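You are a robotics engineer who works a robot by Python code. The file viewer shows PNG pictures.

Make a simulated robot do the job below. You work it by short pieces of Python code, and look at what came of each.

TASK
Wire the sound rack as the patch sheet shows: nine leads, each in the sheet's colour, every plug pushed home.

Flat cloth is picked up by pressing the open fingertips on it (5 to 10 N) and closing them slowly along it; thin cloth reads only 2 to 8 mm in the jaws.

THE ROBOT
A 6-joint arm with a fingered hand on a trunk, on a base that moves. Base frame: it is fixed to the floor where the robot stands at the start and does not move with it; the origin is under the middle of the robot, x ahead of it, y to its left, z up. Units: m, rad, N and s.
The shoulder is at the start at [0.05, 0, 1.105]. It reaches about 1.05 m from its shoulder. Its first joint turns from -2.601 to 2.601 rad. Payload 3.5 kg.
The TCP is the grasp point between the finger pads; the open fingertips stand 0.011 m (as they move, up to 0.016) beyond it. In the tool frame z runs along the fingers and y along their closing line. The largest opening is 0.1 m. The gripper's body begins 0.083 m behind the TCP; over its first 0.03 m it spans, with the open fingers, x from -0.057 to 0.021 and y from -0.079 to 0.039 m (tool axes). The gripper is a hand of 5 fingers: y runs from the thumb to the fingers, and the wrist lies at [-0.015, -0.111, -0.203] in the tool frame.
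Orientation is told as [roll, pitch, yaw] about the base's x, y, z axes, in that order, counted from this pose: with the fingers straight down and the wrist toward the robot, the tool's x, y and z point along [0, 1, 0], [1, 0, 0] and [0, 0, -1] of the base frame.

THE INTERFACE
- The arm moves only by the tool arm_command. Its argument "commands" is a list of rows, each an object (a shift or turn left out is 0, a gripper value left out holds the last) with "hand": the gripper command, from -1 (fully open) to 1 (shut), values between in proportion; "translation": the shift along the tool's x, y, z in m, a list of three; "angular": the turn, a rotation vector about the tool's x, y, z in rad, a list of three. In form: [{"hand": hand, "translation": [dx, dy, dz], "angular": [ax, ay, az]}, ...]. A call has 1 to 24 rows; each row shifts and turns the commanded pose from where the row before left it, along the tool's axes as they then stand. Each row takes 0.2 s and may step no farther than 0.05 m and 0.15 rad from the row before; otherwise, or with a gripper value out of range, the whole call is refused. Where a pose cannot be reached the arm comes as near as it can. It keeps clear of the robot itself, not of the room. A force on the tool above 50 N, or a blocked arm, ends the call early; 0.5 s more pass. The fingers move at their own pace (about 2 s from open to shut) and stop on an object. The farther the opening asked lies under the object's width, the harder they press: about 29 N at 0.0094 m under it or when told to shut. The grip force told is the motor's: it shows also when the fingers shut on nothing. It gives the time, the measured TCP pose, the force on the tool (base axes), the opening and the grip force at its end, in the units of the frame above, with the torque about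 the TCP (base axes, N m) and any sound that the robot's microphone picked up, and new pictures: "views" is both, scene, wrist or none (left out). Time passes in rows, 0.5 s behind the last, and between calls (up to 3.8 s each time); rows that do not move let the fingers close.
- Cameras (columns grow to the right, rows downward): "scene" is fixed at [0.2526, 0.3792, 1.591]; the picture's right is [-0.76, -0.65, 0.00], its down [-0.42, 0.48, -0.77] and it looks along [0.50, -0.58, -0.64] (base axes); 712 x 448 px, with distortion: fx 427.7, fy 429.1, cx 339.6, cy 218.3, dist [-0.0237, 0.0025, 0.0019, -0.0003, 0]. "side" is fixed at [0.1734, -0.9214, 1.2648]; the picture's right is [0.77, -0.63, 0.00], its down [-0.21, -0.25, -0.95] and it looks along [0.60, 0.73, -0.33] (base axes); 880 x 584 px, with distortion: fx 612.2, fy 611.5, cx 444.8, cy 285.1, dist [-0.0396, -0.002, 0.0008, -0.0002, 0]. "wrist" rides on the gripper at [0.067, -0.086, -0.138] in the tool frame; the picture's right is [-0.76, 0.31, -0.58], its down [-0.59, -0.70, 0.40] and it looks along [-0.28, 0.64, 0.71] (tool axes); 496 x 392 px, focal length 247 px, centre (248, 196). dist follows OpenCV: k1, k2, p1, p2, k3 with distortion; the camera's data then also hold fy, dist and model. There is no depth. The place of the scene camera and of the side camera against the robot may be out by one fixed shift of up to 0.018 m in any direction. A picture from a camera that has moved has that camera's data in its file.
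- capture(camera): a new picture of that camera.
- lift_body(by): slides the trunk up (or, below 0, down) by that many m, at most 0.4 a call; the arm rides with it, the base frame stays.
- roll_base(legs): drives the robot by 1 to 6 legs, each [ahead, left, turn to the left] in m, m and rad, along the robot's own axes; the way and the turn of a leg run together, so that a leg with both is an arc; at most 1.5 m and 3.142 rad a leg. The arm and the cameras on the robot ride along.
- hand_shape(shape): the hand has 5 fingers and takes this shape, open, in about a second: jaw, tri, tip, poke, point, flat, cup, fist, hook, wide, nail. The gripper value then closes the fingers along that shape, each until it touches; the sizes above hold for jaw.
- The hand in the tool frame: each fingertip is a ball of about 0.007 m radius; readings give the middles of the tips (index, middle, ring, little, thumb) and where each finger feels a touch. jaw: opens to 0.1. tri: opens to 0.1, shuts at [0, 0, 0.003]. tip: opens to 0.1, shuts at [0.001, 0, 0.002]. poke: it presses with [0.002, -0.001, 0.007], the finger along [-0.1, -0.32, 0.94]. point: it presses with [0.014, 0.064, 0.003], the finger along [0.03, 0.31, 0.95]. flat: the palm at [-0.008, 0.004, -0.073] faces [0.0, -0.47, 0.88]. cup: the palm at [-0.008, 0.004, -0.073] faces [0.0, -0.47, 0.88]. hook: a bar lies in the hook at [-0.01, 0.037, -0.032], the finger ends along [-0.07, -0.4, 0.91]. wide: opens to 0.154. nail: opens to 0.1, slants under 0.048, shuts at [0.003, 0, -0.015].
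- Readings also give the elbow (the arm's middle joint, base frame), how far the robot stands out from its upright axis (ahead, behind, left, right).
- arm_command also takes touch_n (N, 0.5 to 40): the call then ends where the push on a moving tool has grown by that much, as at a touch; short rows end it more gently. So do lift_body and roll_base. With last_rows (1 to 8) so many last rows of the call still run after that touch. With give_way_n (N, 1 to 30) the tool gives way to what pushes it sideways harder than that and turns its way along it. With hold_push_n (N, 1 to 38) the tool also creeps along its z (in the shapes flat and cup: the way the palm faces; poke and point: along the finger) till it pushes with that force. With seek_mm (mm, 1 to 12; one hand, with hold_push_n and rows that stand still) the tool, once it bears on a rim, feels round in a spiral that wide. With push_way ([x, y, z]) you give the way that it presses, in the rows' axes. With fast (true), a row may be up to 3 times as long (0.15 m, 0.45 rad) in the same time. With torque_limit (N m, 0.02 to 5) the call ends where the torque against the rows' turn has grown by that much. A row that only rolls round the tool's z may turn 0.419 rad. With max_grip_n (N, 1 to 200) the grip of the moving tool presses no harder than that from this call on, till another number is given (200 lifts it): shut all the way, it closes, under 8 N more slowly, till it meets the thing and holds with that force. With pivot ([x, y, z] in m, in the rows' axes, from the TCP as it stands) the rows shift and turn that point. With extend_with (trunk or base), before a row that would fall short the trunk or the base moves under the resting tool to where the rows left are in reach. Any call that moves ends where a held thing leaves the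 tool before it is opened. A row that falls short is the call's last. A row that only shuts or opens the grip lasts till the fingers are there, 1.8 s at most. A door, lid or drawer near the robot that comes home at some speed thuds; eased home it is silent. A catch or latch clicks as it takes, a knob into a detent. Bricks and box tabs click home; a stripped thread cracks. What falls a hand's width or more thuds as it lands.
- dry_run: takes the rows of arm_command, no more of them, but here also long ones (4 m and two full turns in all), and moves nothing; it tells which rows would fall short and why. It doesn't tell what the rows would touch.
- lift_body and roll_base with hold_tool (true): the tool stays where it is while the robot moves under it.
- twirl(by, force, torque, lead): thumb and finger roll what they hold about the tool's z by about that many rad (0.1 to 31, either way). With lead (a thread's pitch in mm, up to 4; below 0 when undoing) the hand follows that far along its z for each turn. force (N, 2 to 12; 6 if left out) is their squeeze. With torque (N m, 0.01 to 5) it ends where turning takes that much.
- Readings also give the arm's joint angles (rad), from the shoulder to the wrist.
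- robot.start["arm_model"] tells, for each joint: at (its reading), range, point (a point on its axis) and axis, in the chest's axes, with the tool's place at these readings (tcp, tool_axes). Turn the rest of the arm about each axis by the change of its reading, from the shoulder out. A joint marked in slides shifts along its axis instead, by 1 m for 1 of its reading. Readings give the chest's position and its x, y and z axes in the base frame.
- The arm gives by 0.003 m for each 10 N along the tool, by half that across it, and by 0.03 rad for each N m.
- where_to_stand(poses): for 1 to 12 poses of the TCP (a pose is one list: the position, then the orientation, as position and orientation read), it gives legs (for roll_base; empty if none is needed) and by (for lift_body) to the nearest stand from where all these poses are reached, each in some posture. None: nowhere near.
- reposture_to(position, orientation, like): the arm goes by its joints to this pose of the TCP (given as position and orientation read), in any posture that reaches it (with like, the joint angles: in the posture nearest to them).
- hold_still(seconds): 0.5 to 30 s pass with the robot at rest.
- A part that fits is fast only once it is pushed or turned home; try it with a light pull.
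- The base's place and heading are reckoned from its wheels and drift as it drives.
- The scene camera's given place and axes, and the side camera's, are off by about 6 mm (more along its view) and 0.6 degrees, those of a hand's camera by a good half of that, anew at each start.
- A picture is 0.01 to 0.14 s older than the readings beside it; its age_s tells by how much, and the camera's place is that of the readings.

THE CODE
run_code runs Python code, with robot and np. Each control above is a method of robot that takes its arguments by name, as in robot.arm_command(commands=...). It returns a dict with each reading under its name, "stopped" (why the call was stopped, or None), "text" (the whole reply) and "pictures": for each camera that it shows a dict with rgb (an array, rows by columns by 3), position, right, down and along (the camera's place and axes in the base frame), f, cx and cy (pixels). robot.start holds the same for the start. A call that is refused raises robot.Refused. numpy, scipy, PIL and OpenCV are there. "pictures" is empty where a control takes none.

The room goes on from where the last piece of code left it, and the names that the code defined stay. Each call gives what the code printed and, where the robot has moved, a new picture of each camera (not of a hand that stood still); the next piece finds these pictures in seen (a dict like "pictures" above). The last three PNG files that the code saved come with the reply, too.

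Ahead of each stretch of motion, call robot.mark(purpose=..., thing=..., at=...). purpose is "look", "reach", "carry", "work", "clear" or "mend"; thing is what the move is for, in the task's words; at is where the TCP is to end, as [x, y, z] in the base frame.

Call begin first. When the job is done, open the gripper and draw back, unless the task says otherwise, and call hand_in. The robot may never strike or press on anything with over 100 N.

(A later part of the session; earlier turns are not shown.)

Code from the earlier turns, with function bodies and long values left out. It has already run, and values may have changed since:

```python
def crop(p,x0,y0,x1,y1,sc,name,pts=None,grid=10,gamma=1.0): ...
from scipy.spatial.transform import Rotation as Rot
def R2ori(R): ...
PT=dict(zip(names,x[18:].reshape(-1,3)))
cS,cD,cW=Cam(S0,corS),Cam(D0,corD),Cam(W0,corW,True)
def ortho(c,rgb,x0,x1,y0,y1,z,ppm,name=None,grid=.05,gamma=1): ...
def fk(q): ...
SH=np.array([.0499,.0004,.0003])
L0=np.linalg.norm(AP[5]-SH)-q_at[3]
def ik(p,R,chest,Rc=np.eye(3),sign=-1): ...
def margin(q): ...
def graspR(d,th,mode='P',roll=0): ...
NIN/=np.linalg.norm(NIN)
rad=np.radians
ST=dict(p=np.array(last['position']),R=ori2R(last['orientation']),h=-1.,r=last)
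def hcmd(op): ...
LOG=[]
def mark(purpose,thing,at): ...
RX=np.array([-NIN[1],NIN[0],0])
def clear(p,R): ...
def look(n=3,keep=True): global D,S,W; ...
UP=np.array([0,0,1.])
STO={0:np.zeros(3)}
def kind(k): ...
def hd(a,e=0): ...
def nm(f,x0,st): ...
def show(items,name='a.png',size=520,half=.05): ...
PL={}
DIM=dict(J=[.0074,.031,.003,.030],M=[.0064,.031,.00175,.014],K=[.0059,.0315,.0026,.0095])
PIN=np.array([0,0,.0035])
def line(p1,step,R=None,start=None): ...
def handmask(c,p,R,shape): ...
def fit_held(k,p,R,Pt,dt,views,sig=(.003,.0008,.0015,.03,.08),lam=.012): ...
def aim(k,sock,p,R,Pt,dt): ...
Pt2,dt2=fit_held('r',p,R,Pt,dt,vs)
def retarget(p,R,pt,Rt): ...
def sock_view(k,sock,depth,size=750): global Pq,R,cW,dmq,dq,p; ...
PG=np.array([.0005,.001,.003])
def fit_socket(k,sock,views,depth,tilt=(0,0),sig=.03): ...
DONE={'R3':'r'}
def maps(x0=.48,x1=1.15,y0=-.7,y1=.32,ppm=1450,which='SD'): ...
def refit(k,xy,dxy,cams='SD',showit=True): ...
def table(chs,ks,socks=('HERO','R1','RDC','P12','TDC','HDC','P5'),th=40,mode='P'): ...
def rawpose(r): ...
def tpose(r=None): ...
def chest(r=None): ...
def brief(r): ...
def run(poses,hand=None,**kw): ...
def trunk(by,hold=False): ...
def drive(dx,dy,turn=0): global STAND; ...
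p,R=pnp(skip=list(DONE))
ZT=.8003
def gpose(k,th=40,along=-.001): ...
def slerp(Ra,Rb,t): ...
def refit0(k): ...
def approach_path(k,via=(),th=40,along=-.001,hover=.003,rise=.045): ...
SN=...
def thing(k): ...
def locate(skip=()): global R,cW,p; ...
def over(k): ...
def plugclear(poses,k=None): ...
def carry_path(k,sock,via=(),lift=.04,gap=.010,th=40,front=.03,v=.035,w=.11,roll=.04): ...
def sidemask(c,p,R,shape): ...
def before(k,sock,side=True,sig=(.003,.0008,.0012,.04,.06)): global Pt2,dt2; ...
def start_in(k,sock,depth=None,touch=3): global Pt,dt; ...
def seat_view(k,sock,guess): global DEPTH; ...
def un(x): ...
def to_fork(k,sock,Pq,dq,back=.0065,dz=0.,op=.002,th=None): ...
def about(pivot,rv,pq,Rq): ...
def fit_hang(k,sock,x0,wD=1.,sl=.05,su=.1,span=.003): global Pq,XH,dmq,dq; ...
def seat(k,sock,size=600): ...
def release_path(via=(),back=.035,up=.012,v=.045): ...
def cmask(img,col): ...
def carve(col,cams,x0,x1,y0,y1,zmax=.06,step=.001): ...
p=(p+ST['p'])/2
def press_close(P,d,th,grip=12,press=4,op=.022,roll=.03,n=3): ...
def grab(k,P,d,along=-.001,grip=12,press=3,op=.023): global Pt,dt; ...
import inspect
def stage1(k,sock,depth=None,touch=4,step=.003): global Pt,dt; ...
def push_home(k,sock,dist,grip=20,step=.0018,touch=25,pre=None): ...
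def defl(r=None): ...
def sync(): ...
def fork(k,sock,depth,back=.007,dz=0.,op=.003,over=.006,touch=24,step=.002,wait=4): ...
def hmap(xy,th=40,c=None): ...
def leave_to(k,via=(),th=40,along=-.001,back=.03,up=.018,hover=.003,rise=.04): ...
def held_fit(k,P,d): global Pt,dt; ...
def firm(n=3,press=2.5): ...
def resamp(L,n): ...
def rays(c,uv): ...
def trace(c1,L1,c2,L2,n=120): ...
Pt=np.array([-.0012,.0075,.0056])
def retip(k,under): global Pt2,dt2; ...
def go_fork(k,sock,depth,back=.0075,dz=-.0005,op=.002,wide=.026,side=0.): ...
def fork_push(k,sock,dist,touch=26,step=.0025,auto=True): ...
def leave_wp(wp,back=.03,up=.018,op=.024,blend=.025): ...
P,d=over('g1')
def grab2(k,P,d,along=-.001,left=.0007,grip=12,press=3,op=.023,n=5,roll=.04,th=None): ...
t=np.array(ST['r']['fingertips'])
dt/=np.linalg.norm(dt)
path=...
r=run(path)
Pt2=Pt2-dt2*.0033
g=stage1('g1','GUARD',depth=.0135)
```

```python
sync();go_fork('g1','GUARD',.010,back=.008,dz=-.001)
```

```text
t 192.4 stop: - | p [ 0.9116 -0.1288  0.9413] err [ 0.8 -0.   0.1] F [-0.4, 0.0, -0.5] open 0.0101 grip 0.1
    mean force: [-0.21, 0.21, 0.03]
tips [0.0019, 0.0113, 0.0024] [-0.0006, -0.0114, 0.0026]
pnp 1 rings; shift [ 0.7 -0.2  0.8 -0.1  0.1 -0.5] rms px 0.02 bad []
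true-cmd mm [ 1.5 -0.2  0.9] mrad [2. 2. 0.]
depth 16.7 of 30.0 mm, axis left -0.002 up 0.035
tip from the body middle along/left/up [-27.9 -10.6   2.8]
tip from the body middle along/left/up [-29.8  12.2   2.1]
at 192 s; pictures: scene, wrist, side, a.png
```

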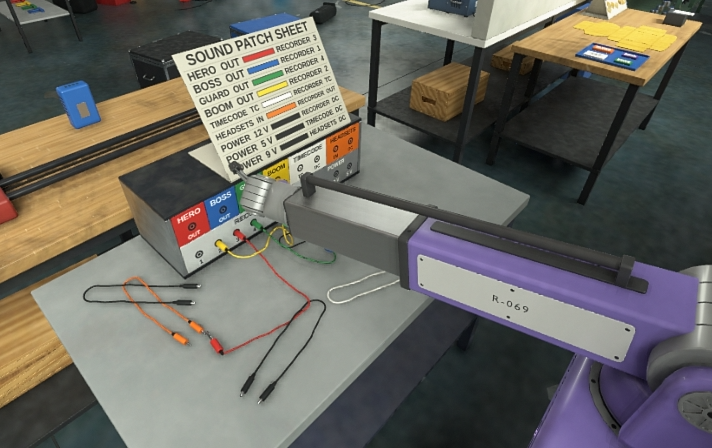

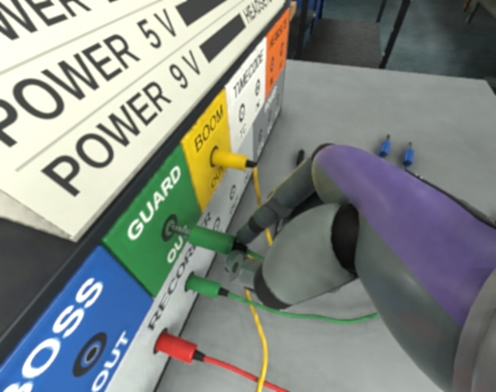

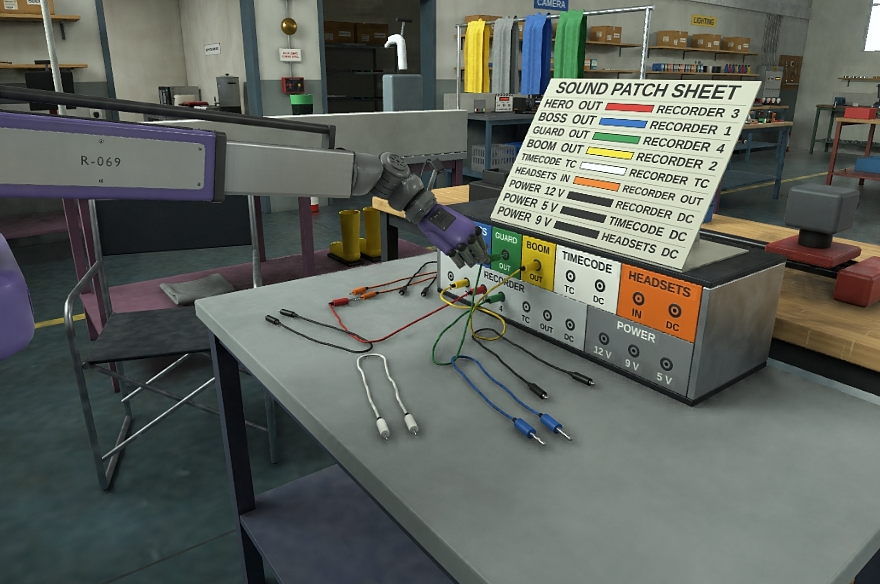

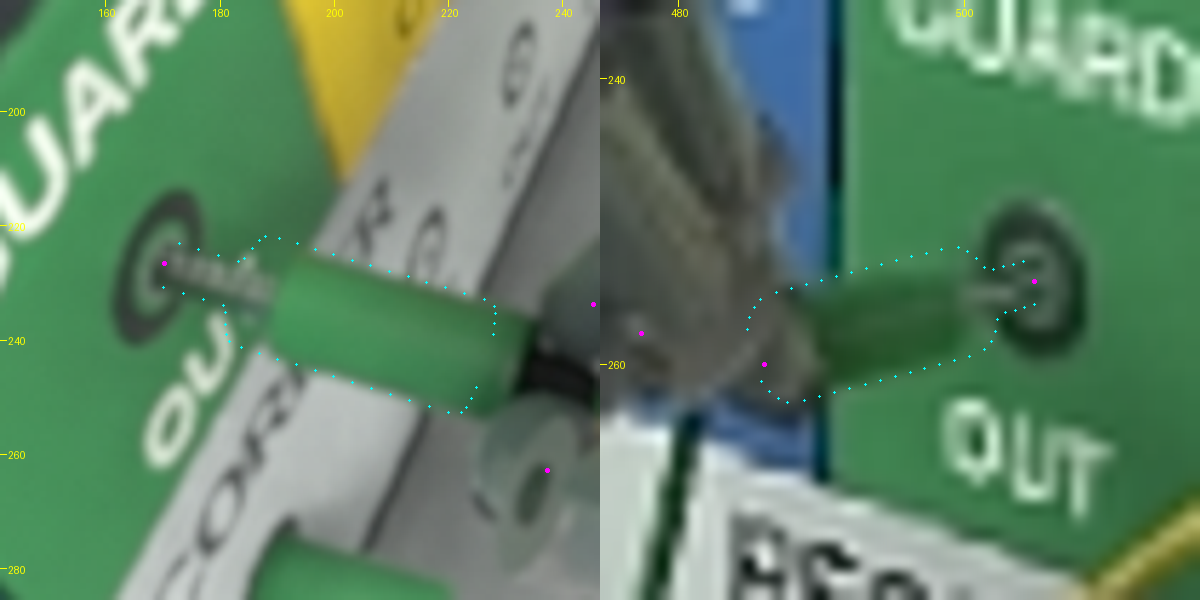

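```python
def fork_push(k,sock,dist,touch=26,step=.0025,hand=1.,dz=-.0004):
    t=np.array(ST['r']['fingertips'])@R.T+p;e=(t[0]+t[4])/2-PT[sock];cor=-(e-NIN*(e@NIN))+UP*dz
    print('correction mm',(cor*1e3).round(1))
    path=line(ST['p']+NIN*dist,step);path=[(q+cor*min(1,(i+1)/2),Rq) for i,(q,Rq) in enumerate(path)]
    mark('work',thing(k)+' into '+SN[sock],path[-1][0])
    r=run(path,hand=hand,touch_n=touch);print('tips',r['fingertips'][0],r['fingertips'][4])
    robot.capture(camera='wrist');locate(skip=[sock]);seat(k,sock);return r
r=fork_push('g1','GUARD',.027,dz=-.0008)
```

```text
correction mm [-0.  -0.9 -1.3]
t 195.1 stop: - | p [ 0.9326 -0.1301  0.9421] err [-5.1  0.8  2.2] F [-15.1, 3.7, 3.4] open 0.0097 grip 11.9
    touch: [[0.0, 0.009, 0.0046], -, -, -, [-0.0029, -0.0054, 0.0029]]
tips [0.0013, 0.0135, 0.0028] [-0.0075, -0.0076, 0.0021]
no rings
true-cmd mm [-5.1  0.8  2.2] mrad [ 2.  3. -2.]
fingertip back/left/up from the socket [ 36.7 -12.8   0.1]
fingertip back/left/up from the socket [44.   8.5 -4. ]
at 195 s; pictures: scene, wrist, side, a.png
```

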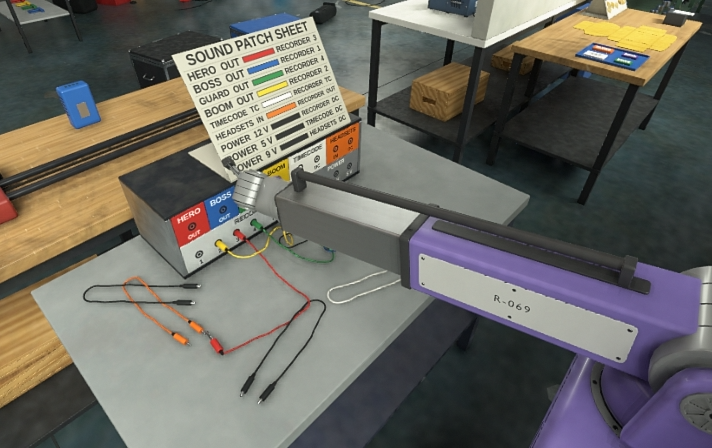

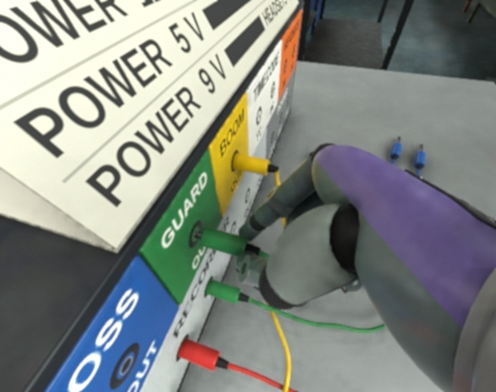

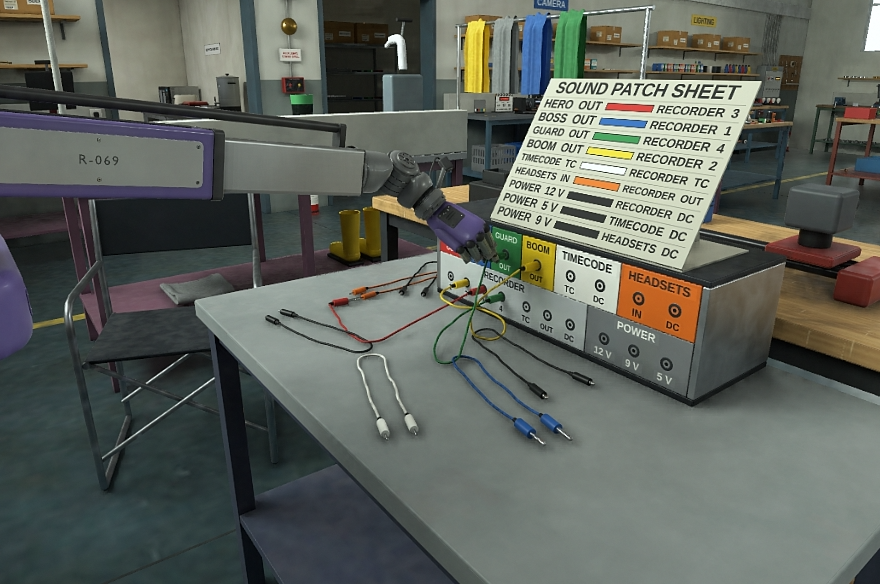

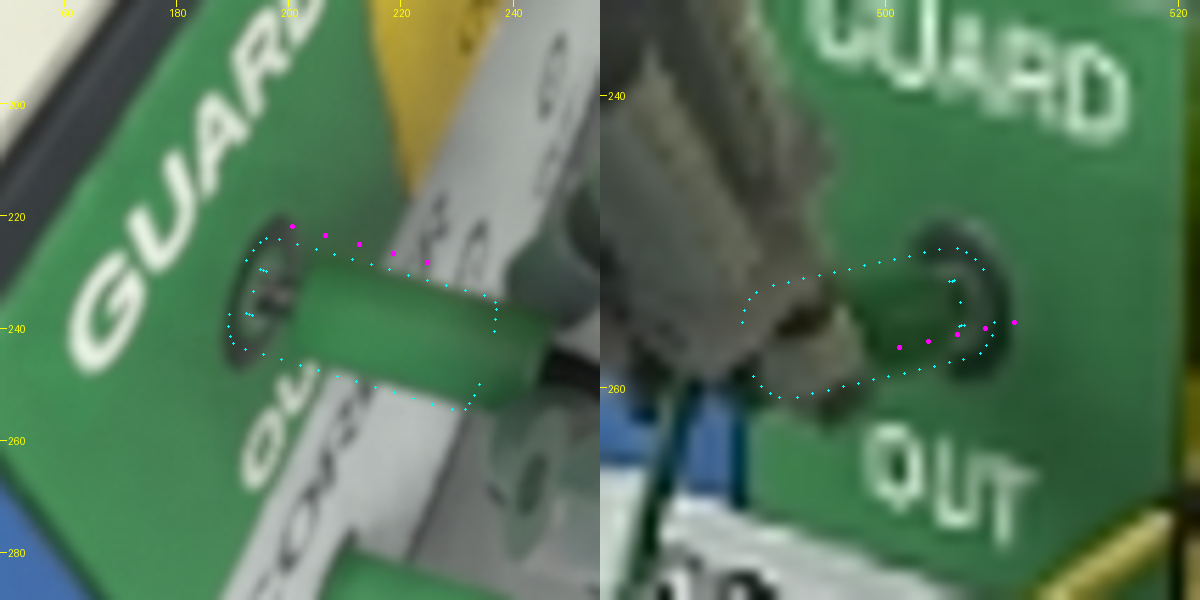

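```python
pn=PT['GUARD']-NIN*(.0075+.031+.0085)+UP*.0003-R@PG
p1=ST['p']+(pn-(p-defl()*1.0))
print(p1-ST['p'],defl())
p1=ST['p']-NIN*.0165+UP*.0005+RX*.0005
path=[((ST['p']+p1)/2,ST['R']),(p1,ST['R']),(p1,ST['R']),(p1,ST['R'])]
mark('mend',thing('g1')+': tips behind its shoulder',p1)
r=run(path,[hcmd(.016)]*2+[1.]*2);print('tips',r['fingertips'][0],r['fingertips'][4])
robot.capture(camera='wrist');locate(skip=['GUARD']);seat('g1','GUARD')
```

```text
[-0.0132  0.0013  0.0023] [-0.0034  0.0005  0.0019]
t 198.2 stop: - | p [ 0.922  -0.1281  0.9403] err [ 0.7  1.6 -0.1] F [-0.6, -0.3, 0.2] open 0.01 grip 0.0
    mean force: [0.11, 0.0, 0.06]
tips [0.0012, 0.0123, 0.0023] [0.0011, -0.0099, 0.0022]
pnp 1 rings; shift [ 0.5 -0.2  0.5 -0.1  0.1 -0.4] rms px 0.02 bad []
true-cmd mm [1.3 1.5 0.4] mrad [ 1.  1. -2.]
fingertip back/left/up from the socket [ 47.2 -10.2  -0.8]
fingertip back/left/up from the socket [47.3 12.   0.1]
at 199 s; pictures: scene, wrist, side, a.png
```

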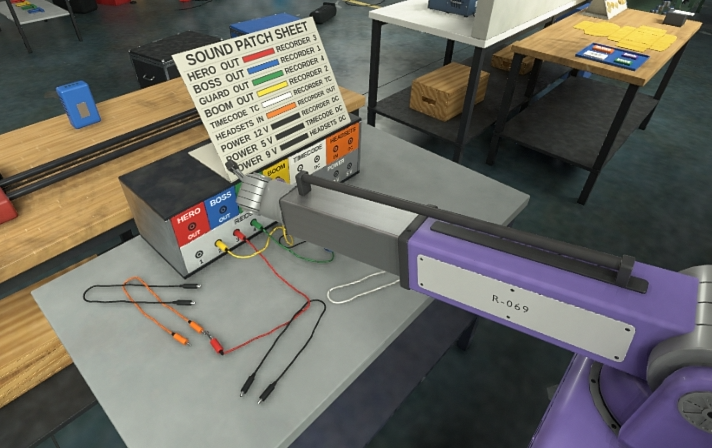

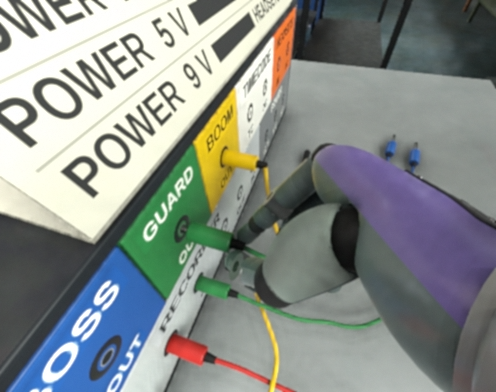

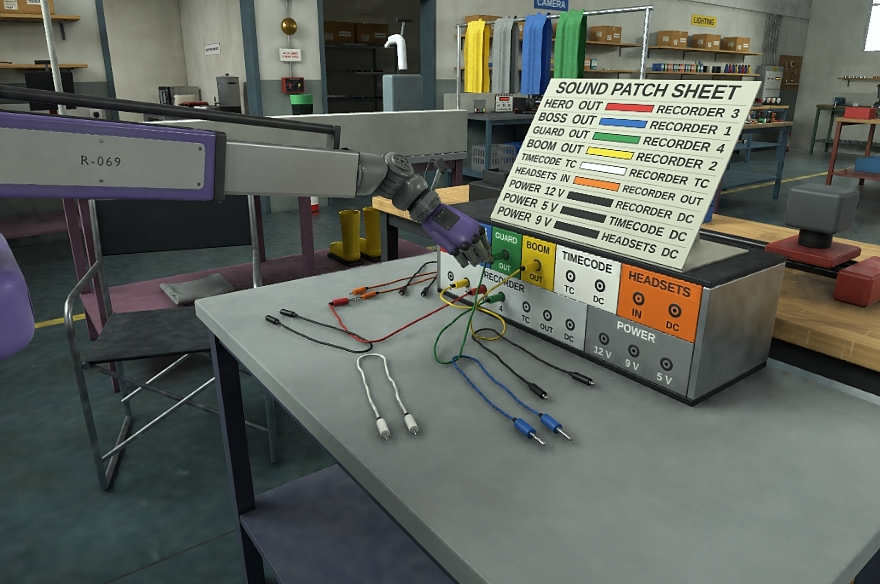

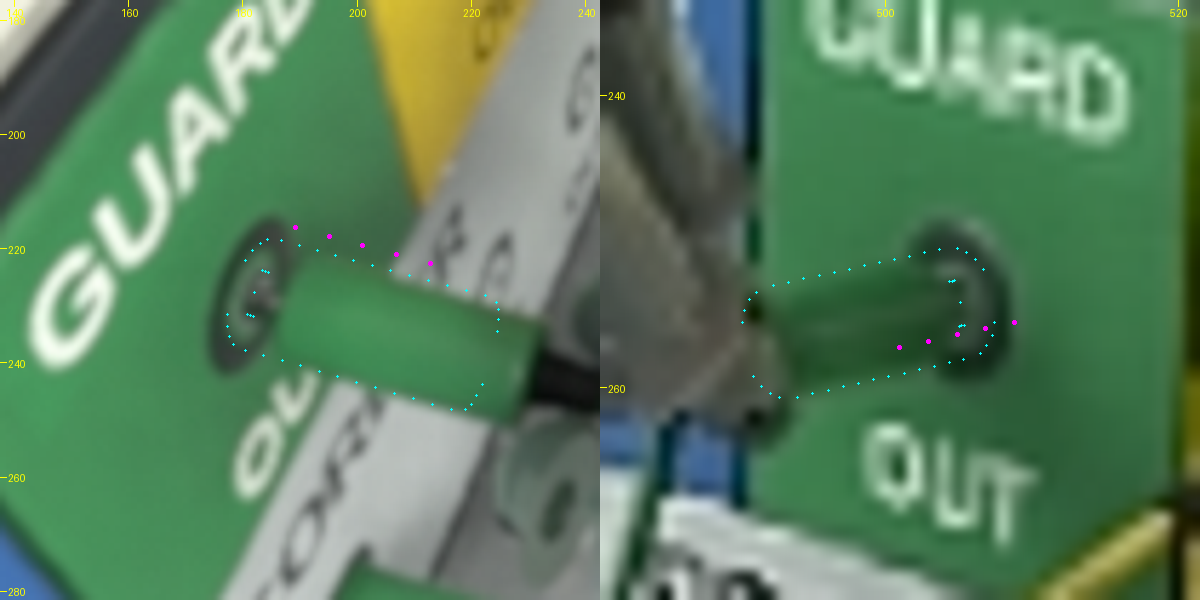

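```python
def squeeze_wait(need=4,tries=2):
    for i in range(tries):
        if ST['r']['finger_force']>=need: break
        r=run([(ST['p'],ST['R'])],1.);print('tips',r['fingertips'][0],r['fingertips'][4])
mark('work',thing('g1')+' into '+SN['GUARD'],ST['p']+NIN*.017)
squeeze_wait()
r=fork_push('g1','GUARD',.017,dz=0.,step=.002)
```

```text
t 200.0 stop: - | p [ 0.9218 -0.1279  0.9401] err [ 0.5  1.8 -0.3] F [-0.9, 0.6, 0.3] open 0.0069 grip 12.7
    mean force: [-0.21, 0.09, 0.09]
    touch: [[0.003, 0.0053, 0.0021], -, -, -, [0.0021, -0.0023, 0.0015]]
tips [0.0018, 0.009, 0.0024] [0.0016, -0.0066, 0.0012]
correction mm [-0.  -0.9 -0.3]
t 202.1 stop: - | p [ 0.9326 -0.1302  0.9418] err [-5.6  1.1  1.8] F [-14.9, 2.6, 0.5] open 0.0063 grip 12.1
    touch: [[0.0029, 0.0065, 0.0022], -, -, -, [-0.0019, -0.0016, 0.0014]]
    heard: snap
tips [0.0018, 0.009, 0.0024] [-0.004, -0.0065, 0.0021]
pnp 1 rings; shift [ 0.5  0.3 -0.3  0.3 -0.1 -0.1] rms px 0.02 bad []
true-cmd mm [-5.1  1.4  1.4] mrad [-2.  4. -5.]
fingertip back/left/up from the socket [36.  -8.1  0.3]
fingertip back/left/up from the socket [40.7  7.5 -2.5]
at 202 s; pictures: scene, wrist, side, a.png
```

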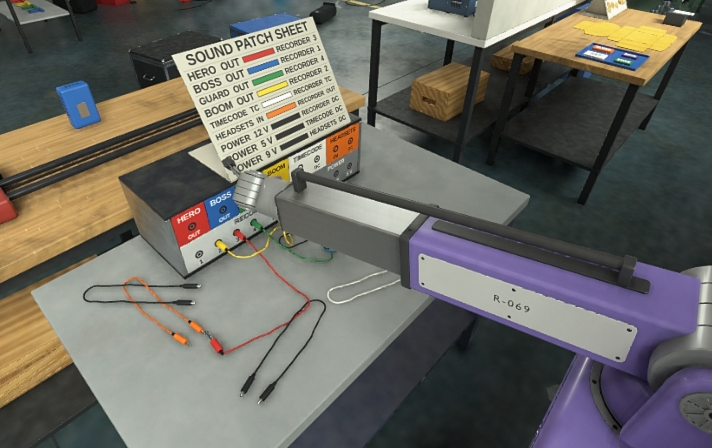

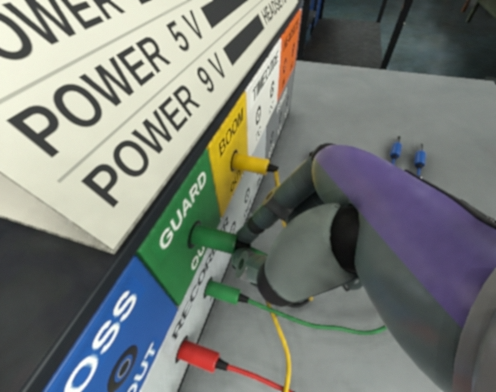

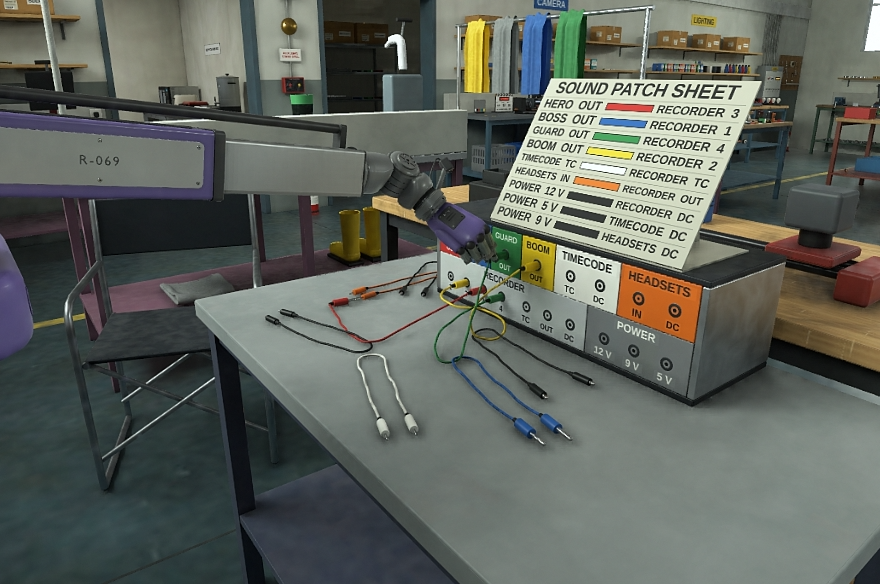

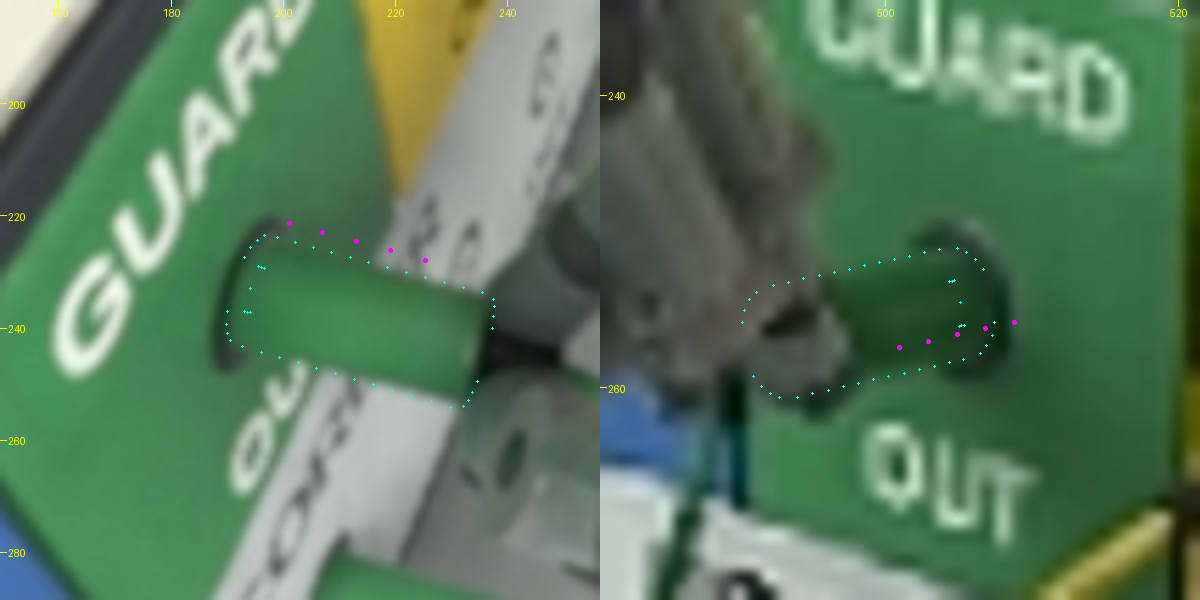

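```python
DONE['GUARD']='g'
it=[]
for k,a,b in(('b1',(551,424),(572,439)),('b2',(525,429),(545,444)),('C1',(579,378),(593,384)),('C2',(537,391),(548,398)),('w1',(410,423),(416,435)),('w2',(382,428),(387,438))):
    z=ZT+DIM[kind(k)][0];A_=cD.onz(a,z);it+=refit(k,A_[:2],(cD.onz(b,z)-A_)[:2],'D');print('   heading',np.degrees(np.arctan2(PL[k][1][1],PL[k][1][0])).round(0))
show(it,size=400)
ortho(cD,D['rgb'],.45,1.0,-.6,.15,ZT+.004,1600,'c.png')
crop(D,410,250,600,460,5,'b.png',grid=20)
```

```text
b1 [ 0.7493 -0.4534  0.8077] [-0.1669 -0.986   0.    ]
   heading -100.0
b2 [ 0.7122 -0.4382  0.8077] [-0.1485 -0.9889  0.    ]
   heading -99.0
C1 [ 0.8914 -0.3934  0.8062] [-0.0167 -0.9999  0.    ]
   heading -91.0
C2 [ 0.8064 -0.3761  0.8062] [-0.2538 -0.9673  0.    ]
   heading -105.0
w1 [ 0.5993 -0.3286  0.8067] [-0.3999 -0.9166  0.    ]
   heading -114.0
w2 [ 0.5625 -0.313   0.8067] [-0.3983 -0.9172  0.    ]
   heading -113.0
at 202 s; pictures: a.png, c.png, b.png
```

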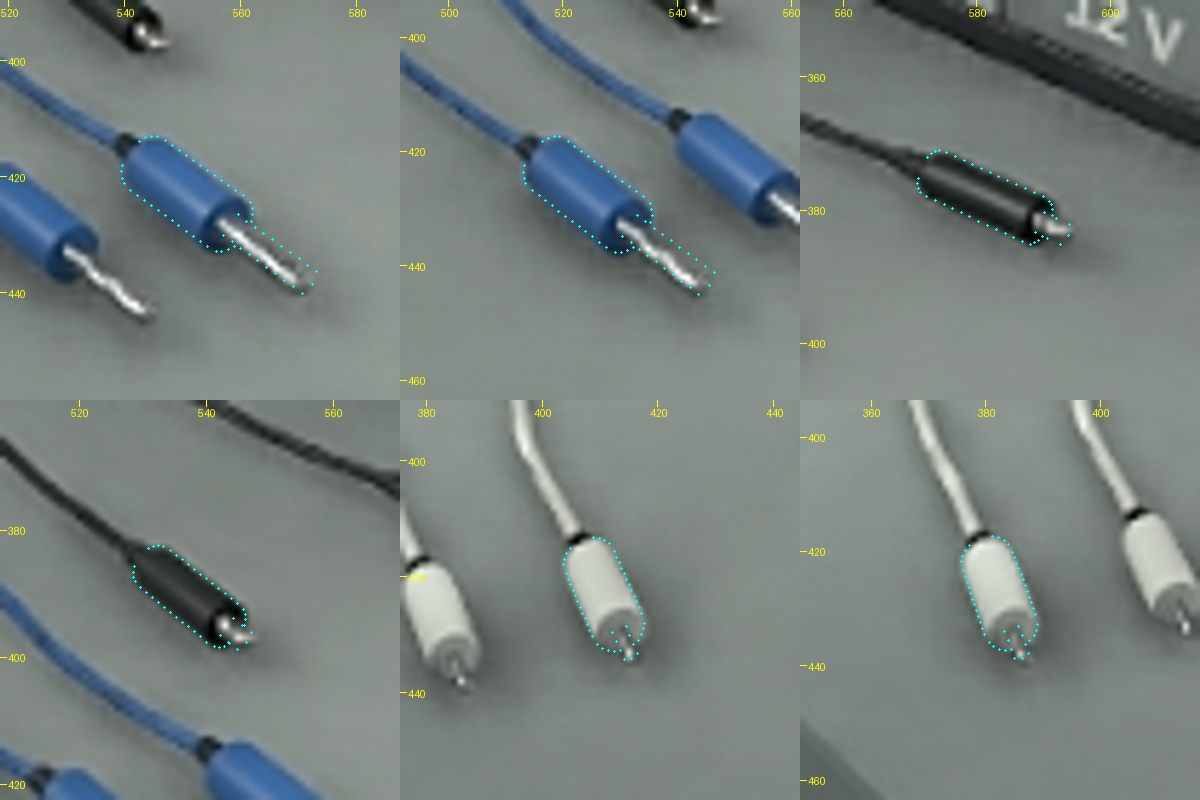

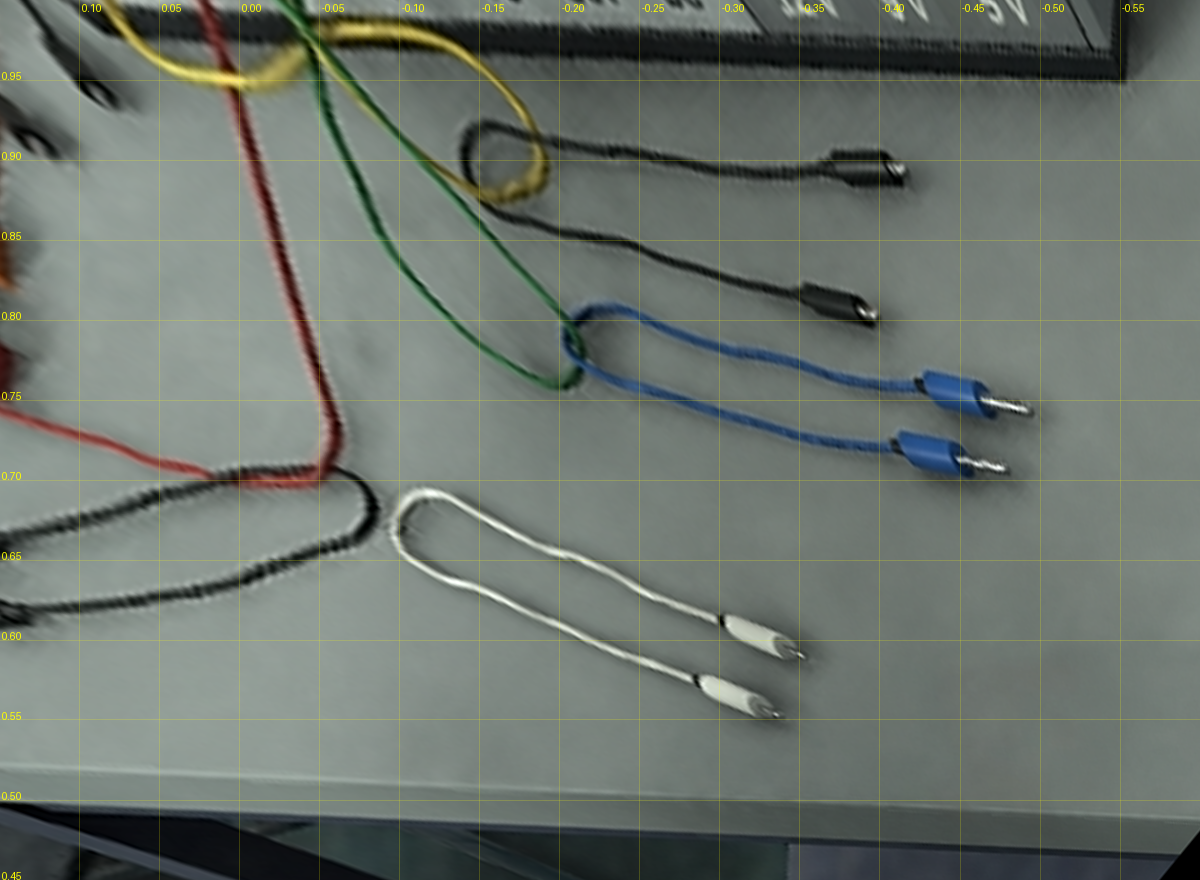

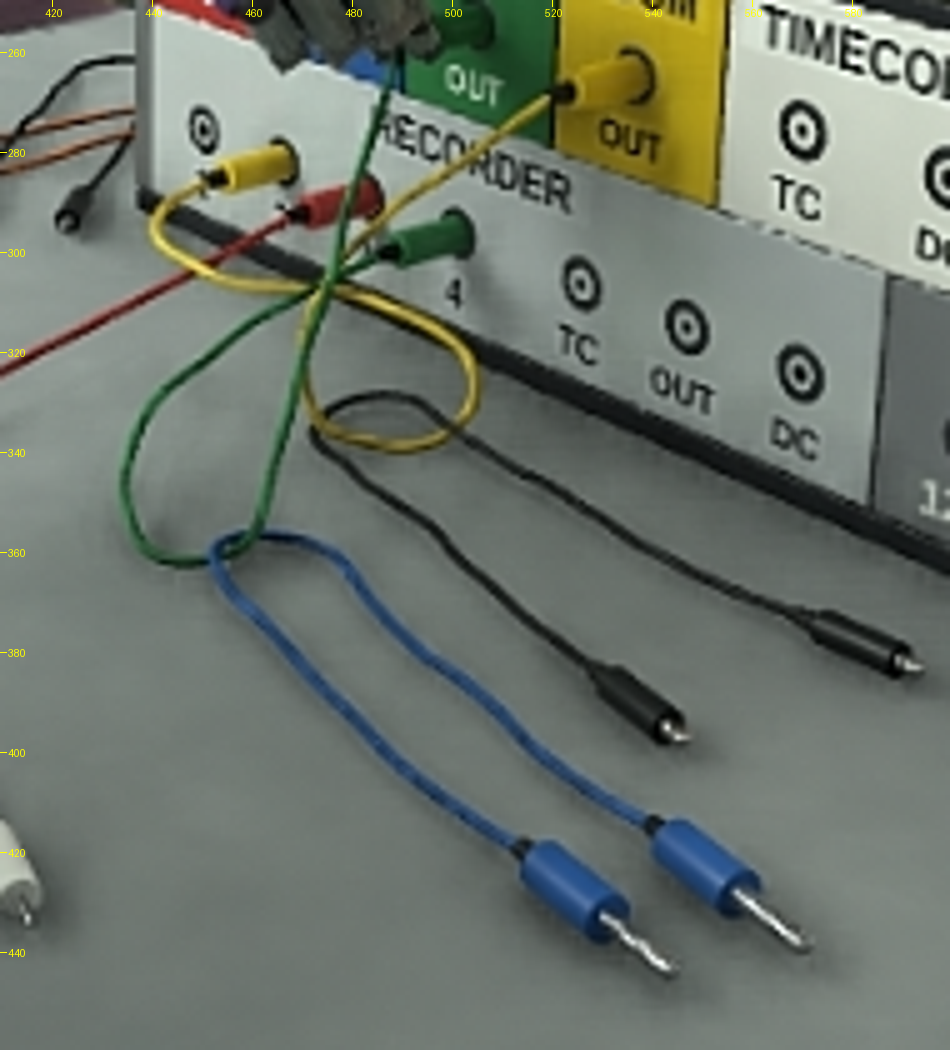

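```python
HD=(lambda a:hd(rad(a))) if np.linalg.norm(hd(90)-[0,1,0])>.01 else hd
def poseat(xy,a,th=40):
    Rg=graspR(HD(a),rad(th),roll=.04);return np.r_[xy[:2],ZT+.0095]-Rg@PIN,Rg
def sockpose(s,back=.035,th=40):
    Rg=graspR(NIN,rad(th),roll=.04);return PT[s]-NIN*back-Rg@PIN,Rg
items={'b2':poseat(PL['b2'][0],-99),'b1':poseat(PL['b1'][0],-100),"b1'":poseat((.765,-.38),-100),'w1':poseat(PL['w1'][0],-110),'w2':poseat(PL['w2'][0],-110),'C2':poseat(PL['C2'][0],-85),'C1':poseat(PL['C1'][0],-55)}
for s in('BOSS','R1','RTC','TTC','RDC','P12'): items[s]=sockpose(s);
print({k:round(float(clear(*v)[1].min()),3) for k,v in items.items()})
res=[]
for x in np.arange(.05,.17,.02):
  for y in np.arange(-.35,.16,.05):
    for z in np.arange(1.1,1.51,.05):
        m=[margin(ik(*v,np.array([x,y,z]),np.eye(3),1)) for v in items.values()]
        res.append((min(a[0] for a in m),x,y,z,m))
res.sort(key=lambda a:-a[0])
for a in res[:10]: print('%.2f  %.2f %.2f %.2f '%a[:4],' '.join('%s %.2f/%d'%(k,*m) for k,m in zip(items,a[4])))
print(ST['r']['text'])
```

```text
{'b2': 0.07, 'b1': 0.03, "b1'": 0.018, 'w1': 0.165, 'w2': 0.203, 'C2': 0.014, 'C1': 0.002, 'BOSS': 0.027, 'R1': 0.027, 'RTC': 0.027, 'TTC': 0.027, 'RDC': 0.027, 'P12': 0.027}
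0.16  0.15 -0.10 1.25  b2 0.24/5 b1 0.20/3 b1' 0.16/5 w1 0.16/5 w2 0.18/5 C2 0.23/3 C1 0.25/3 BOSS 0.64/4 R1 0.55/1 RTC 0.52/1 TTC 0.56/4 RDC 0.52/1 P12 0.53/1
0.13  0.15 -0.05 1.20  b2 0.22/5 b1 0.20/5 b1' 0.14/5 w1 0.13/5 w2 0.14/5 C2 0.27/3 C1 0.29/3 BOSS 0.60/4 R1 0.61/1 RTC 0.59/1 TTC 0.46/4 RDC 0.56/4 P12 0.49/4
0.12  0.15 -0.15 1.25  b2 0.21/5 b1 0.18/5 b1' 0.13/5 w1 0.13/5 w2 0.12/4 C2 0.24/5 C1 0.28/3 BOSS 0.64/4 R1 0.46/3 RTC 0.52/1 TTC 0.59/4 RDC 0.51/1 P12 0.52/1
0.12  0.15 -0.05 1.25  b2 0.27/5 b1 0.12/3 b1' 0.16/3 w1 0.19/5 w2 0.21/5 C2 0.18/3 C1 0.21/3 BOSS 0.63/4 R1 0.54/1 RTC 0.52/1 TTC 0.52/4 RDC 0.52/1 P12 0.53/1
0.12  0.13 -0.15 1.25  b2 0.19/5 b1 0.17/5 b1' 0.12/5 w1 0.12/5 w2 0.12/4 C2 0.17/3 C1 0.19/3 BOSS 0.64/4 R1 0.37/3 RTC 0.53/1 TTC 0.59/4 RDC 0.53/1 P12 0.53/1
0.11  0.13 -0.10 1.25  b2 0.23/5 b1 0.11/3 b1' 0.13/3 w1 0.14/5 w2 0.16/5 C2 0.14/3 C1 0.16/3 BOSS 0.64/4 R1 0.47/3 RTC 0.53/1 TTC 0.56/4 RDC 0.53/1 P12 0.54/1
0.11  0.15 -0.15 1.30  b2 0.26/5 b1 0.17/3 b1' 0.16/3 w1 0.13/4 w2 0.11/4 C2 0.16/3 C1 0.18/3 BOSS 0.59/1 R1 0.37/3 RTC 0.45/1 TTC 0.57/1 RDC 0.44/1 P12 0.45/1
0.11  0.13 -0.05 1.20  b2 0.21/5 b1 0.11/3 b1' 0.13/5 w1 0.11/5 w2 0.13/5 C2 0.17/3 C1 0.20/3 BOSS 0.60/4 R1 0.62/1 RTC 0.60/1 TTC 0.46/4 RDC 0.56/4 P12 0.49/4
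0.10  0.15 -0.00 1.20  b2 0.26/5 b1 0.10/3 b1' 0.17/3 w1 0.16/5 w2 0.18/5 C2 0.20/3 C1 0.23/3 BOSS 0.59/4 R1 0.60/1 RTC 0.59/1 TTC 0.41/4 RDC 0.51/4 P12 0.42/4
0.10  0.15 -0.10 1.30  b2 0.29/5 b1 0.10/3 b1' 0.12/3 w1 0.19/4 w2 0.18/4 C2 0.13/3 C1 0.15/3 BOSS 0.59/1 R1 0.46/3 RTC 0.45/1 TTC 0.57/1 RDC 0.45/1 P12 0.46/1
time: 202.1
position: [0.9334, -0.1303, 0.9418]
orientation: [0.665, 0.037, -1.617]
contact_force: [-14.9, 2.6, 0.5]
wrist_torque: [0.04, 0.04, -0.14]
opening: 0.0063
finger_force: 12.1
shape: tip
fingertips: [[0.0018, 0.009, 0.0024], [-0.0081, -0.0148, -0.0481], [-0.0237, -0.0188, -0.0551], [-0.0324, -0.0174, -0.0632], [-0.004, -0.0065, 0.0021]]
touch: [[0.0029, 0.0065, 0.0022], -, -, -, [-0.0019, -0.0016, 0.0014]]
joint angles: [-0.087, 1.421, 0.0, 0.229, -0.829, -1.044, 2.244]
elbow: [0.7029, -0.0275, 1.1086]
joints allow a turn about the tool's z of: [1.396, -4.189]
trunk travel left (down, up): [-0.697, 0.013]
robot x, y, heading: [0.0535, -0.08, -0.002]
stands out: [0.892, 0.351, 0.31, 0.313]
chest position: [0.0548, -0.0805, 1.2016]
chest axes: [[1.0, 0.0007, 0.0002], [-0.0007, 1.0, -0.0009], [-0.0002, 0.0009, 1.0]]
heard: snap
at 202 s; pictures: none, as the robot has not moved
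```

```python
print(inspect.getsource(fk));print(L0,SH,STO)
c,Rc=chest()
DRV=np.array([.096,.03,0])
def jpath(pa,Ra,sa,pb,Rb,sb,n=12):
    c,Rc=chest();qa=ik(pa,Ra,c,Rc,sa);qb=ik(pb,Rb,c,Rc,sb);print(qa.round(2),margin(qa),qb.round(2),margin(qb))
    for t in np.linspace(0,1,n):
        pp,RR=fk(qa+(qb-qa)*t,c,Rc)[:2];tb,rk=clear(pp,RR);print('%.2f'%t,pp.round(3),'z',RR[:,2].round(2),'table %.3f rack %.3f'%(tb.min(),rk.min()))
    return qb
pb,Rb=poseat(PL['b2'][0],-90);pb=pb-DRV+[0,0,.13]
pa=np.array([.80,-.16,1.0]);Ra=graspR(HD(-15),rad(40),roll=.04)
qb=jpath(pa,Ra,-1,pb,Rb,1)
```

```text
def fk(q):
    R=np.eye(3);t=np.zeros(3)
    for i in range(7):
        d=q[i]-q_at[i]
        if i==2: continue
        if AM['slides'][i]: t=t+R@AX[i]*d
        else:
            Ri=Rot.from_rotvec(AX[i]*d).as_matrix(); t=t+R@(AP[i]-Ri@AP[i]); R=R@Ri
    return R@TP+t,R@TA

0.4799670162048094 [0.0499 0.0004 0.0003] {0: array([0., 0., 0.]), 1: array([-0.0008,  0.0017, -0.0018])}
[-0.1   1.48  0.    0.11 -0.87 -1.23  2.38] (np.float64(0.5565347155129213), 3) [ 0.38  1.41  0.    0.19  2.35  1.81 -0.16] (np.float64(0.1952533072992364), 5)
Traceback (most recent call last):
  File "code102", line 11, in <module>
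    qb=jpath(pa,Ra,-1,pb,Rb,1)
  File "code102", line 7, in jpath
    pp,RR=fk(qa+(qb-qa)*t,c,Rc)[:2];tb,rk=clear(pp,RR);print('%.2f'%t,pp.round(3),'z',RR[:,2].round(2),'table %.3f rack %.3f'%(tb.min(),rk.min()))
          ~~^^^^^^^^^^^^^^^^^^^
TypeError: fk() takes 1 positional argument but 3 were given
at 202 s; pictures: none, as the robot has not moved
```

```python
def jpath(pa,Ra,sa,pb,Rb,sb,n=11,c=None):
    c0,Rc=chest();c=c0 if c is None else c;qa=ik(pa,Ra,c,Rc,sa);qb=ik(pb,Rb,c,Rc,sb);print(qa.round(2),margin(qa),qb.round(2),margin(qb))
    for t in np.linspace(0,1,n):
        pp,RR=fk(qa+(qb-qa)*t);pp=c+Rc@pp;RR=Rc@RR;tb,rk=clear(pp,RR)
        e=pp-pa;u=(pb-pa)/np.linalg.norm(pb-pa);off=np.linalg.norm(e-u*np.clip(e@u,0,np.linalg.norm(pb-pa)))
        print('%.2f'%t,pp.round(3),'z',RR[:,2].round(2),'table %.3f rack %.3f off line %.3f'%(tb.min(),rk.min(),off))
    return qb
qb=jpath(pa,Ra,-1,pb,Rb,1)
```

```text
[-0.1   1.48  0.    0.11 -0.87 -1.23  2.38] (np.float64(0.5565347155129213), 3) [ 0.38  1.41  0.    0.19  2.35  1.81 -0.16] (np.float64(0.1952533072992364), 5)
0.00 [ 0.8  -0.16  1.  ] z [ 0.63 -0.14 -0.77] table 0.189 rack 0.156 off line 0.000
0.10 [ 0.85  -0.11   0.979] z [ 0.66  0.24 -0.72] table 0.163 rack 0.112 off line 0.073
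0.20 [ 0.895 -0.076  1.003] z [ 0.7   0.49 -0.52] table 0.175 rack 0.062 off line 0.127
0.30 [ 0.932 -0.079  1.057] z [ 0.77  0.58 -0.25] table 0.212 rack 0.054 off line 0.166
0.40 [ 0.953 -0.127  1.12 ] z [0.86 0.51 0.02] table 0.257 rack 0.068 off line 0.197
0.50 [ 0.948 -0.215  1.167] z [0.93 0.29 0.24] table 0.261 rack 0.095 off line 0.229
0.60 [ 0.913 -0.322  1.179] z [ 0.94 -0.06  0.34] table 0.256 rack 0.132 off line 0.262
0.70 [ 0.851 -0.421  1.15 ] z [ 0.85 -0.46  0.27] table 0.251 rack 0.163 off line 0.253
0.80 [ 0.771 -0.487  1.087] z [ 0.63 -0.77  0.01] table 0.224 rack 0.187 off line 0.196
0.90 [ 0.688 -0.502  1.009] z [ 0.33 -0.86 -0.38] table 0.174 rack 0.206 off line 0.103
1.00 [ 0.616 -0.466  0.943] z [ 0.03 -0.64 -0.77] table 0.132 rack 0.206 off line 0.000
at 202 s; pictures: none, as the robot has not moved
```

```python
pa=np.array([.74,-.27,1.0]);Ra=graspR(HD(-15),rad(50),roll=.04)
pb,Rb=poseat(PL['b2'][0],-75,45);pb=pb-DRV+[0.02,0,.15]
qb=jpath(pa,Ra,-1,pb,Rb,1)
```

```text
[ 0.09  1.42  0.    0.03 -0.98 -0.95  2.47] (np.float64(0.16176208847450968), 3) [ 0.34  1.41  0.    0.16  2.22  1.63 -0.26] (np.float64(0.3764788120597258), 5)
0.00 [ 0.74 -0.27  1.  ] z [ 0.75 -0.17 -0.64] table 0.189 rack 0.211 off line 0.000
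0.10 [ 0.788 -0.219  0.985] z [ 0.78  0.15 -0.61] table 0.167 rack 0.169 off line 0.072
0.20 [ 0.831 -0.182  1.008] z [ 0.81  0.37 -0.45] table 0.177 rack 0.122 off line 0.127
0.30 [ 0.864 -0.174  1.058] z [ 0.86  0.46 -0.23] table 0.213 rack 0.103 off line 0.167
0.40 [ 0.881 -0.203  1.114] z [0.91 0.41 0.  ] table 0.254 rack 0.128 off line 0.193
0.50 [ 0.877 -0.263  1.159] z [0.95 0.23 0.19] table 0.252 rack 0.153 off line 0.210
0.60 [ 0.852 -0.341  1.176] z [ 0.96 -0.06  0.28] table 0.250 rack 0.183 off line 0.220
0.70 [ 0.808 -0.419  1.157] z [ 0.88 -0.41  0.24] table 0.248 rack 0.204 off line 0.215
0.80 [ 0.751 -0.475  1.106] z [ 0.71 -0.7   0.02] table 0.243 rack 0.214 off line 0.170
0.90 [ 0.69  -0.492  1.034] z [ 0.47 -0.82 -0.33] table 0.197 rack 0.240 off line 0.093
1.00 [ 0.636 -0.466  0.962] z [ 0.21 -0.68 -0.71] table 0.152 rack 0.232 off line 0.000
at 202 s; pictures: none, as the robot has not moved
```

```python
pa=np.array([.77,-.26,1.02]);Ra=graspR(HD(-5),rad(58),roll=.04)
qb=jpath(pa,Ra,-1,pb,Rb,1,n=7)
path,hs=leave_wp([(pa,Ra)],op=.023)
mark('clear',thing('g1'),pa)
r=run(path,hs)
robot.capture(camera='wrist');locate();sync()
```

```text
[ 0.12  1.41  0.    0.03 -1.04 -0.71  2.51] (np.float64(0.13206684267841162), 3) [ 0.34  1.41  0.    0.16  2.22  1.63 -0.26] (np.float64(0.3764788120597258), 5)
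0.00 [ 0.77 -0.26  1.02] z [ 0.85 -0.05 -0.53] table 0.200 rack 0.186 off line 0.000
0.17 [ 0.831 -0.194  1.029] z [ 0.86  0.35 -0.38] table 0.195 rack 0.124 off line 0.090
0.33 [ 0.868 -0.195  1.108] z [ 0.9   0.43 -0.04] table 0.251 rack 0.134 off line 0.147
0.50 [ 0.862 -0.282  1.179] z [0.95 0.17 0.26] table 0.250 rack 0.177 off line 0.185
0.67 [ 0.806 -0.408  1.176] z [ 0.88 -0.35  0.31] table 0.247 rack 0.214 off line 0.207
0.83 [ 0.718 -0.49   1.085] z [ 0.61 -0.79 -0.07] table 0.231 rack 0.231 off line 0.141
1.00 [ 0.636 -0.466  0.962] z [ 0.21 -0.68 -0.71] table 0.152 rack 0.232 off line 0.000
11 rows; margin 0.132 (joint 3, row 10) max step [0.04 0.01 0.   0.04 0.04 0.07 0.06] end [ 0.12  1.41  0.    0.03 -1.04 -0.71  2.51] | table 0.142 (0, 10) rack 0.027 (0, 1)
gap to seated plugs 0.037, pin to rack 9.000
t 204.6 stop: - | p [ 0.7712 -0.2587  1.0213] err [1.2 1.3 1.3] F [0.4, 0.2, 0.1] open 0.0223 grip 0.0
pnp 9 rings; shift [ 0.7  0.5 -0.9  1.6 -0.2  0. ] rms px 0.04 bad []
true-cmd mm [1.9 1.8 0.4] mrad [-4.  5.  3.]
at 205 s; pictures: scene, wrist, side
```

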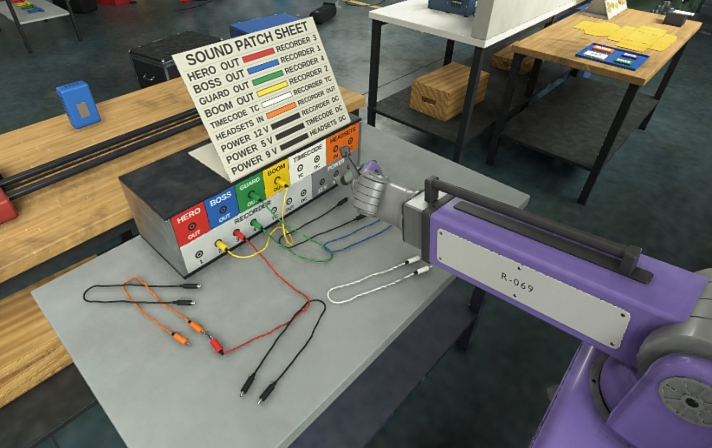

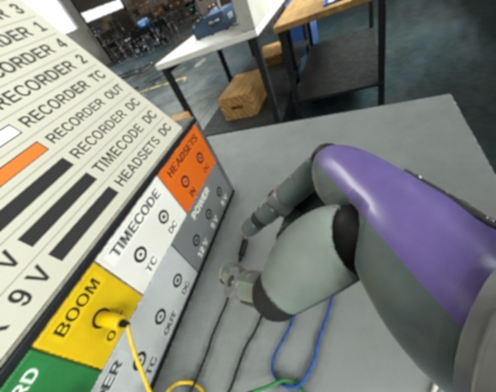

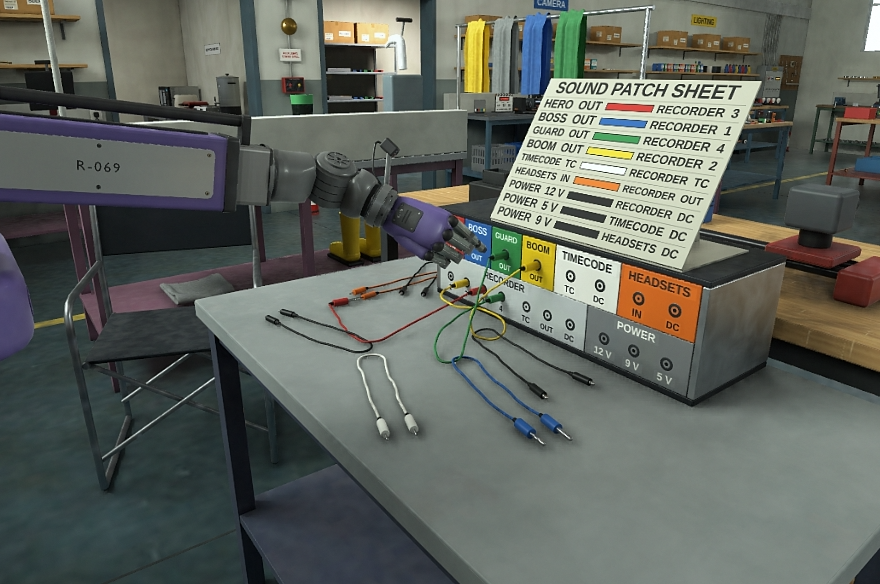

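```python
print(R2ori(R),ST['r']['orientation'])
def reposture(pb,Rb,sign):
    c,Rc=chest();qb=ik(pb,Rb,c,Rc,sign);off=tpose()[0]-np.array(ST['r']['position'])
    r=robot.reposture_to(position=[float(v) for v in pb-off],orientation=[float(v) for v in R2ori(Rb)],like=[float(v) for v in qb])
    ST['r']=r;LOG.append(r);ST['p'],ST['R']=pb.copy(),Rb.copy();brief(r);print(r['joint angles']);return r
pb,Rb=poseat(PL['b2'][0],-72,46);pb=pb-DRV+[0.04,0.01,.19]
qb=jpath(ST['p'],ST['R'],-1,pb,Rb,1,n=9)
mark('reach',thing('b2'),pb)
try: r=reposture(pb,Rb,1)
except robot.Refused as e: print('refused',e)
```

```text
[ 1.0078  0.0359 -1.6554] [1.008, 0.035, -1.655]
[ 0.11  1.41  0.    0.03 -1.04 -0.71  2.51] (np.float64(0.13676555968741233), 3) [ 0.31  1.47  0.    0.16  2.2   1.64 -0.31] (np.float64(0.3663251503794758), 5)
0.00 [ 0.772 -0.258  1.02 ] z [ 0.84 -0.05 -0.53] table 0.201 rack 0.184 off line 0.000
0.12 [ 0.821 -0.202  1.024] z [ 0.85  0.27 -0.45] table 0.195 rack 0.135 off line 0.074
0.25 [ 0.858 -0.177  1.076] z [ 0.87  0.44 -0.22] table 0.232 rack 0.118 off line 0.131
0.38 [ 0.876 -0.2    1.147] z [0.91 0.41 0.05] table 0.264 rack 0.149 off line 0.173
0.50 [ 0.867 -0.269  1.202] z [0.94 0.19 0.27] table 0.265 rack 0.185 off line 0.205
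0.62 [ 0.831 -0.362  1.215] z [ 0.92 -0.19  0.35] table 0.267 rack 0.219 off line 0.224
0.75 [ 0.774 -0.445  1.174] z [ 0.78 -0.59  0.19] table 0.269 rack 0.236 off line 0.192
0.88 [ 0.711 -0.482  1.092] z [ 0.53 -0.82 -0.21] table 0.249 rack 0.239 off line 0.108
1.00 [ 0.655 -0.456  1.002] z [ 0.25 -0.68 -0.69] table 0.192 rack 0.239 off line 0.000
t 208.8 stop: - | p [ 0.6539 -0.457   1.003 ] err [-1.5 -1.1  0.8] F [-0.4, -0.8, 0.9] open 0.022 grip 0.2
[0.311, 1.47, 0.0, 0.157, 2.201, 1.646, -0.311]
at 209 s; pictures: scene, wrist, side
```

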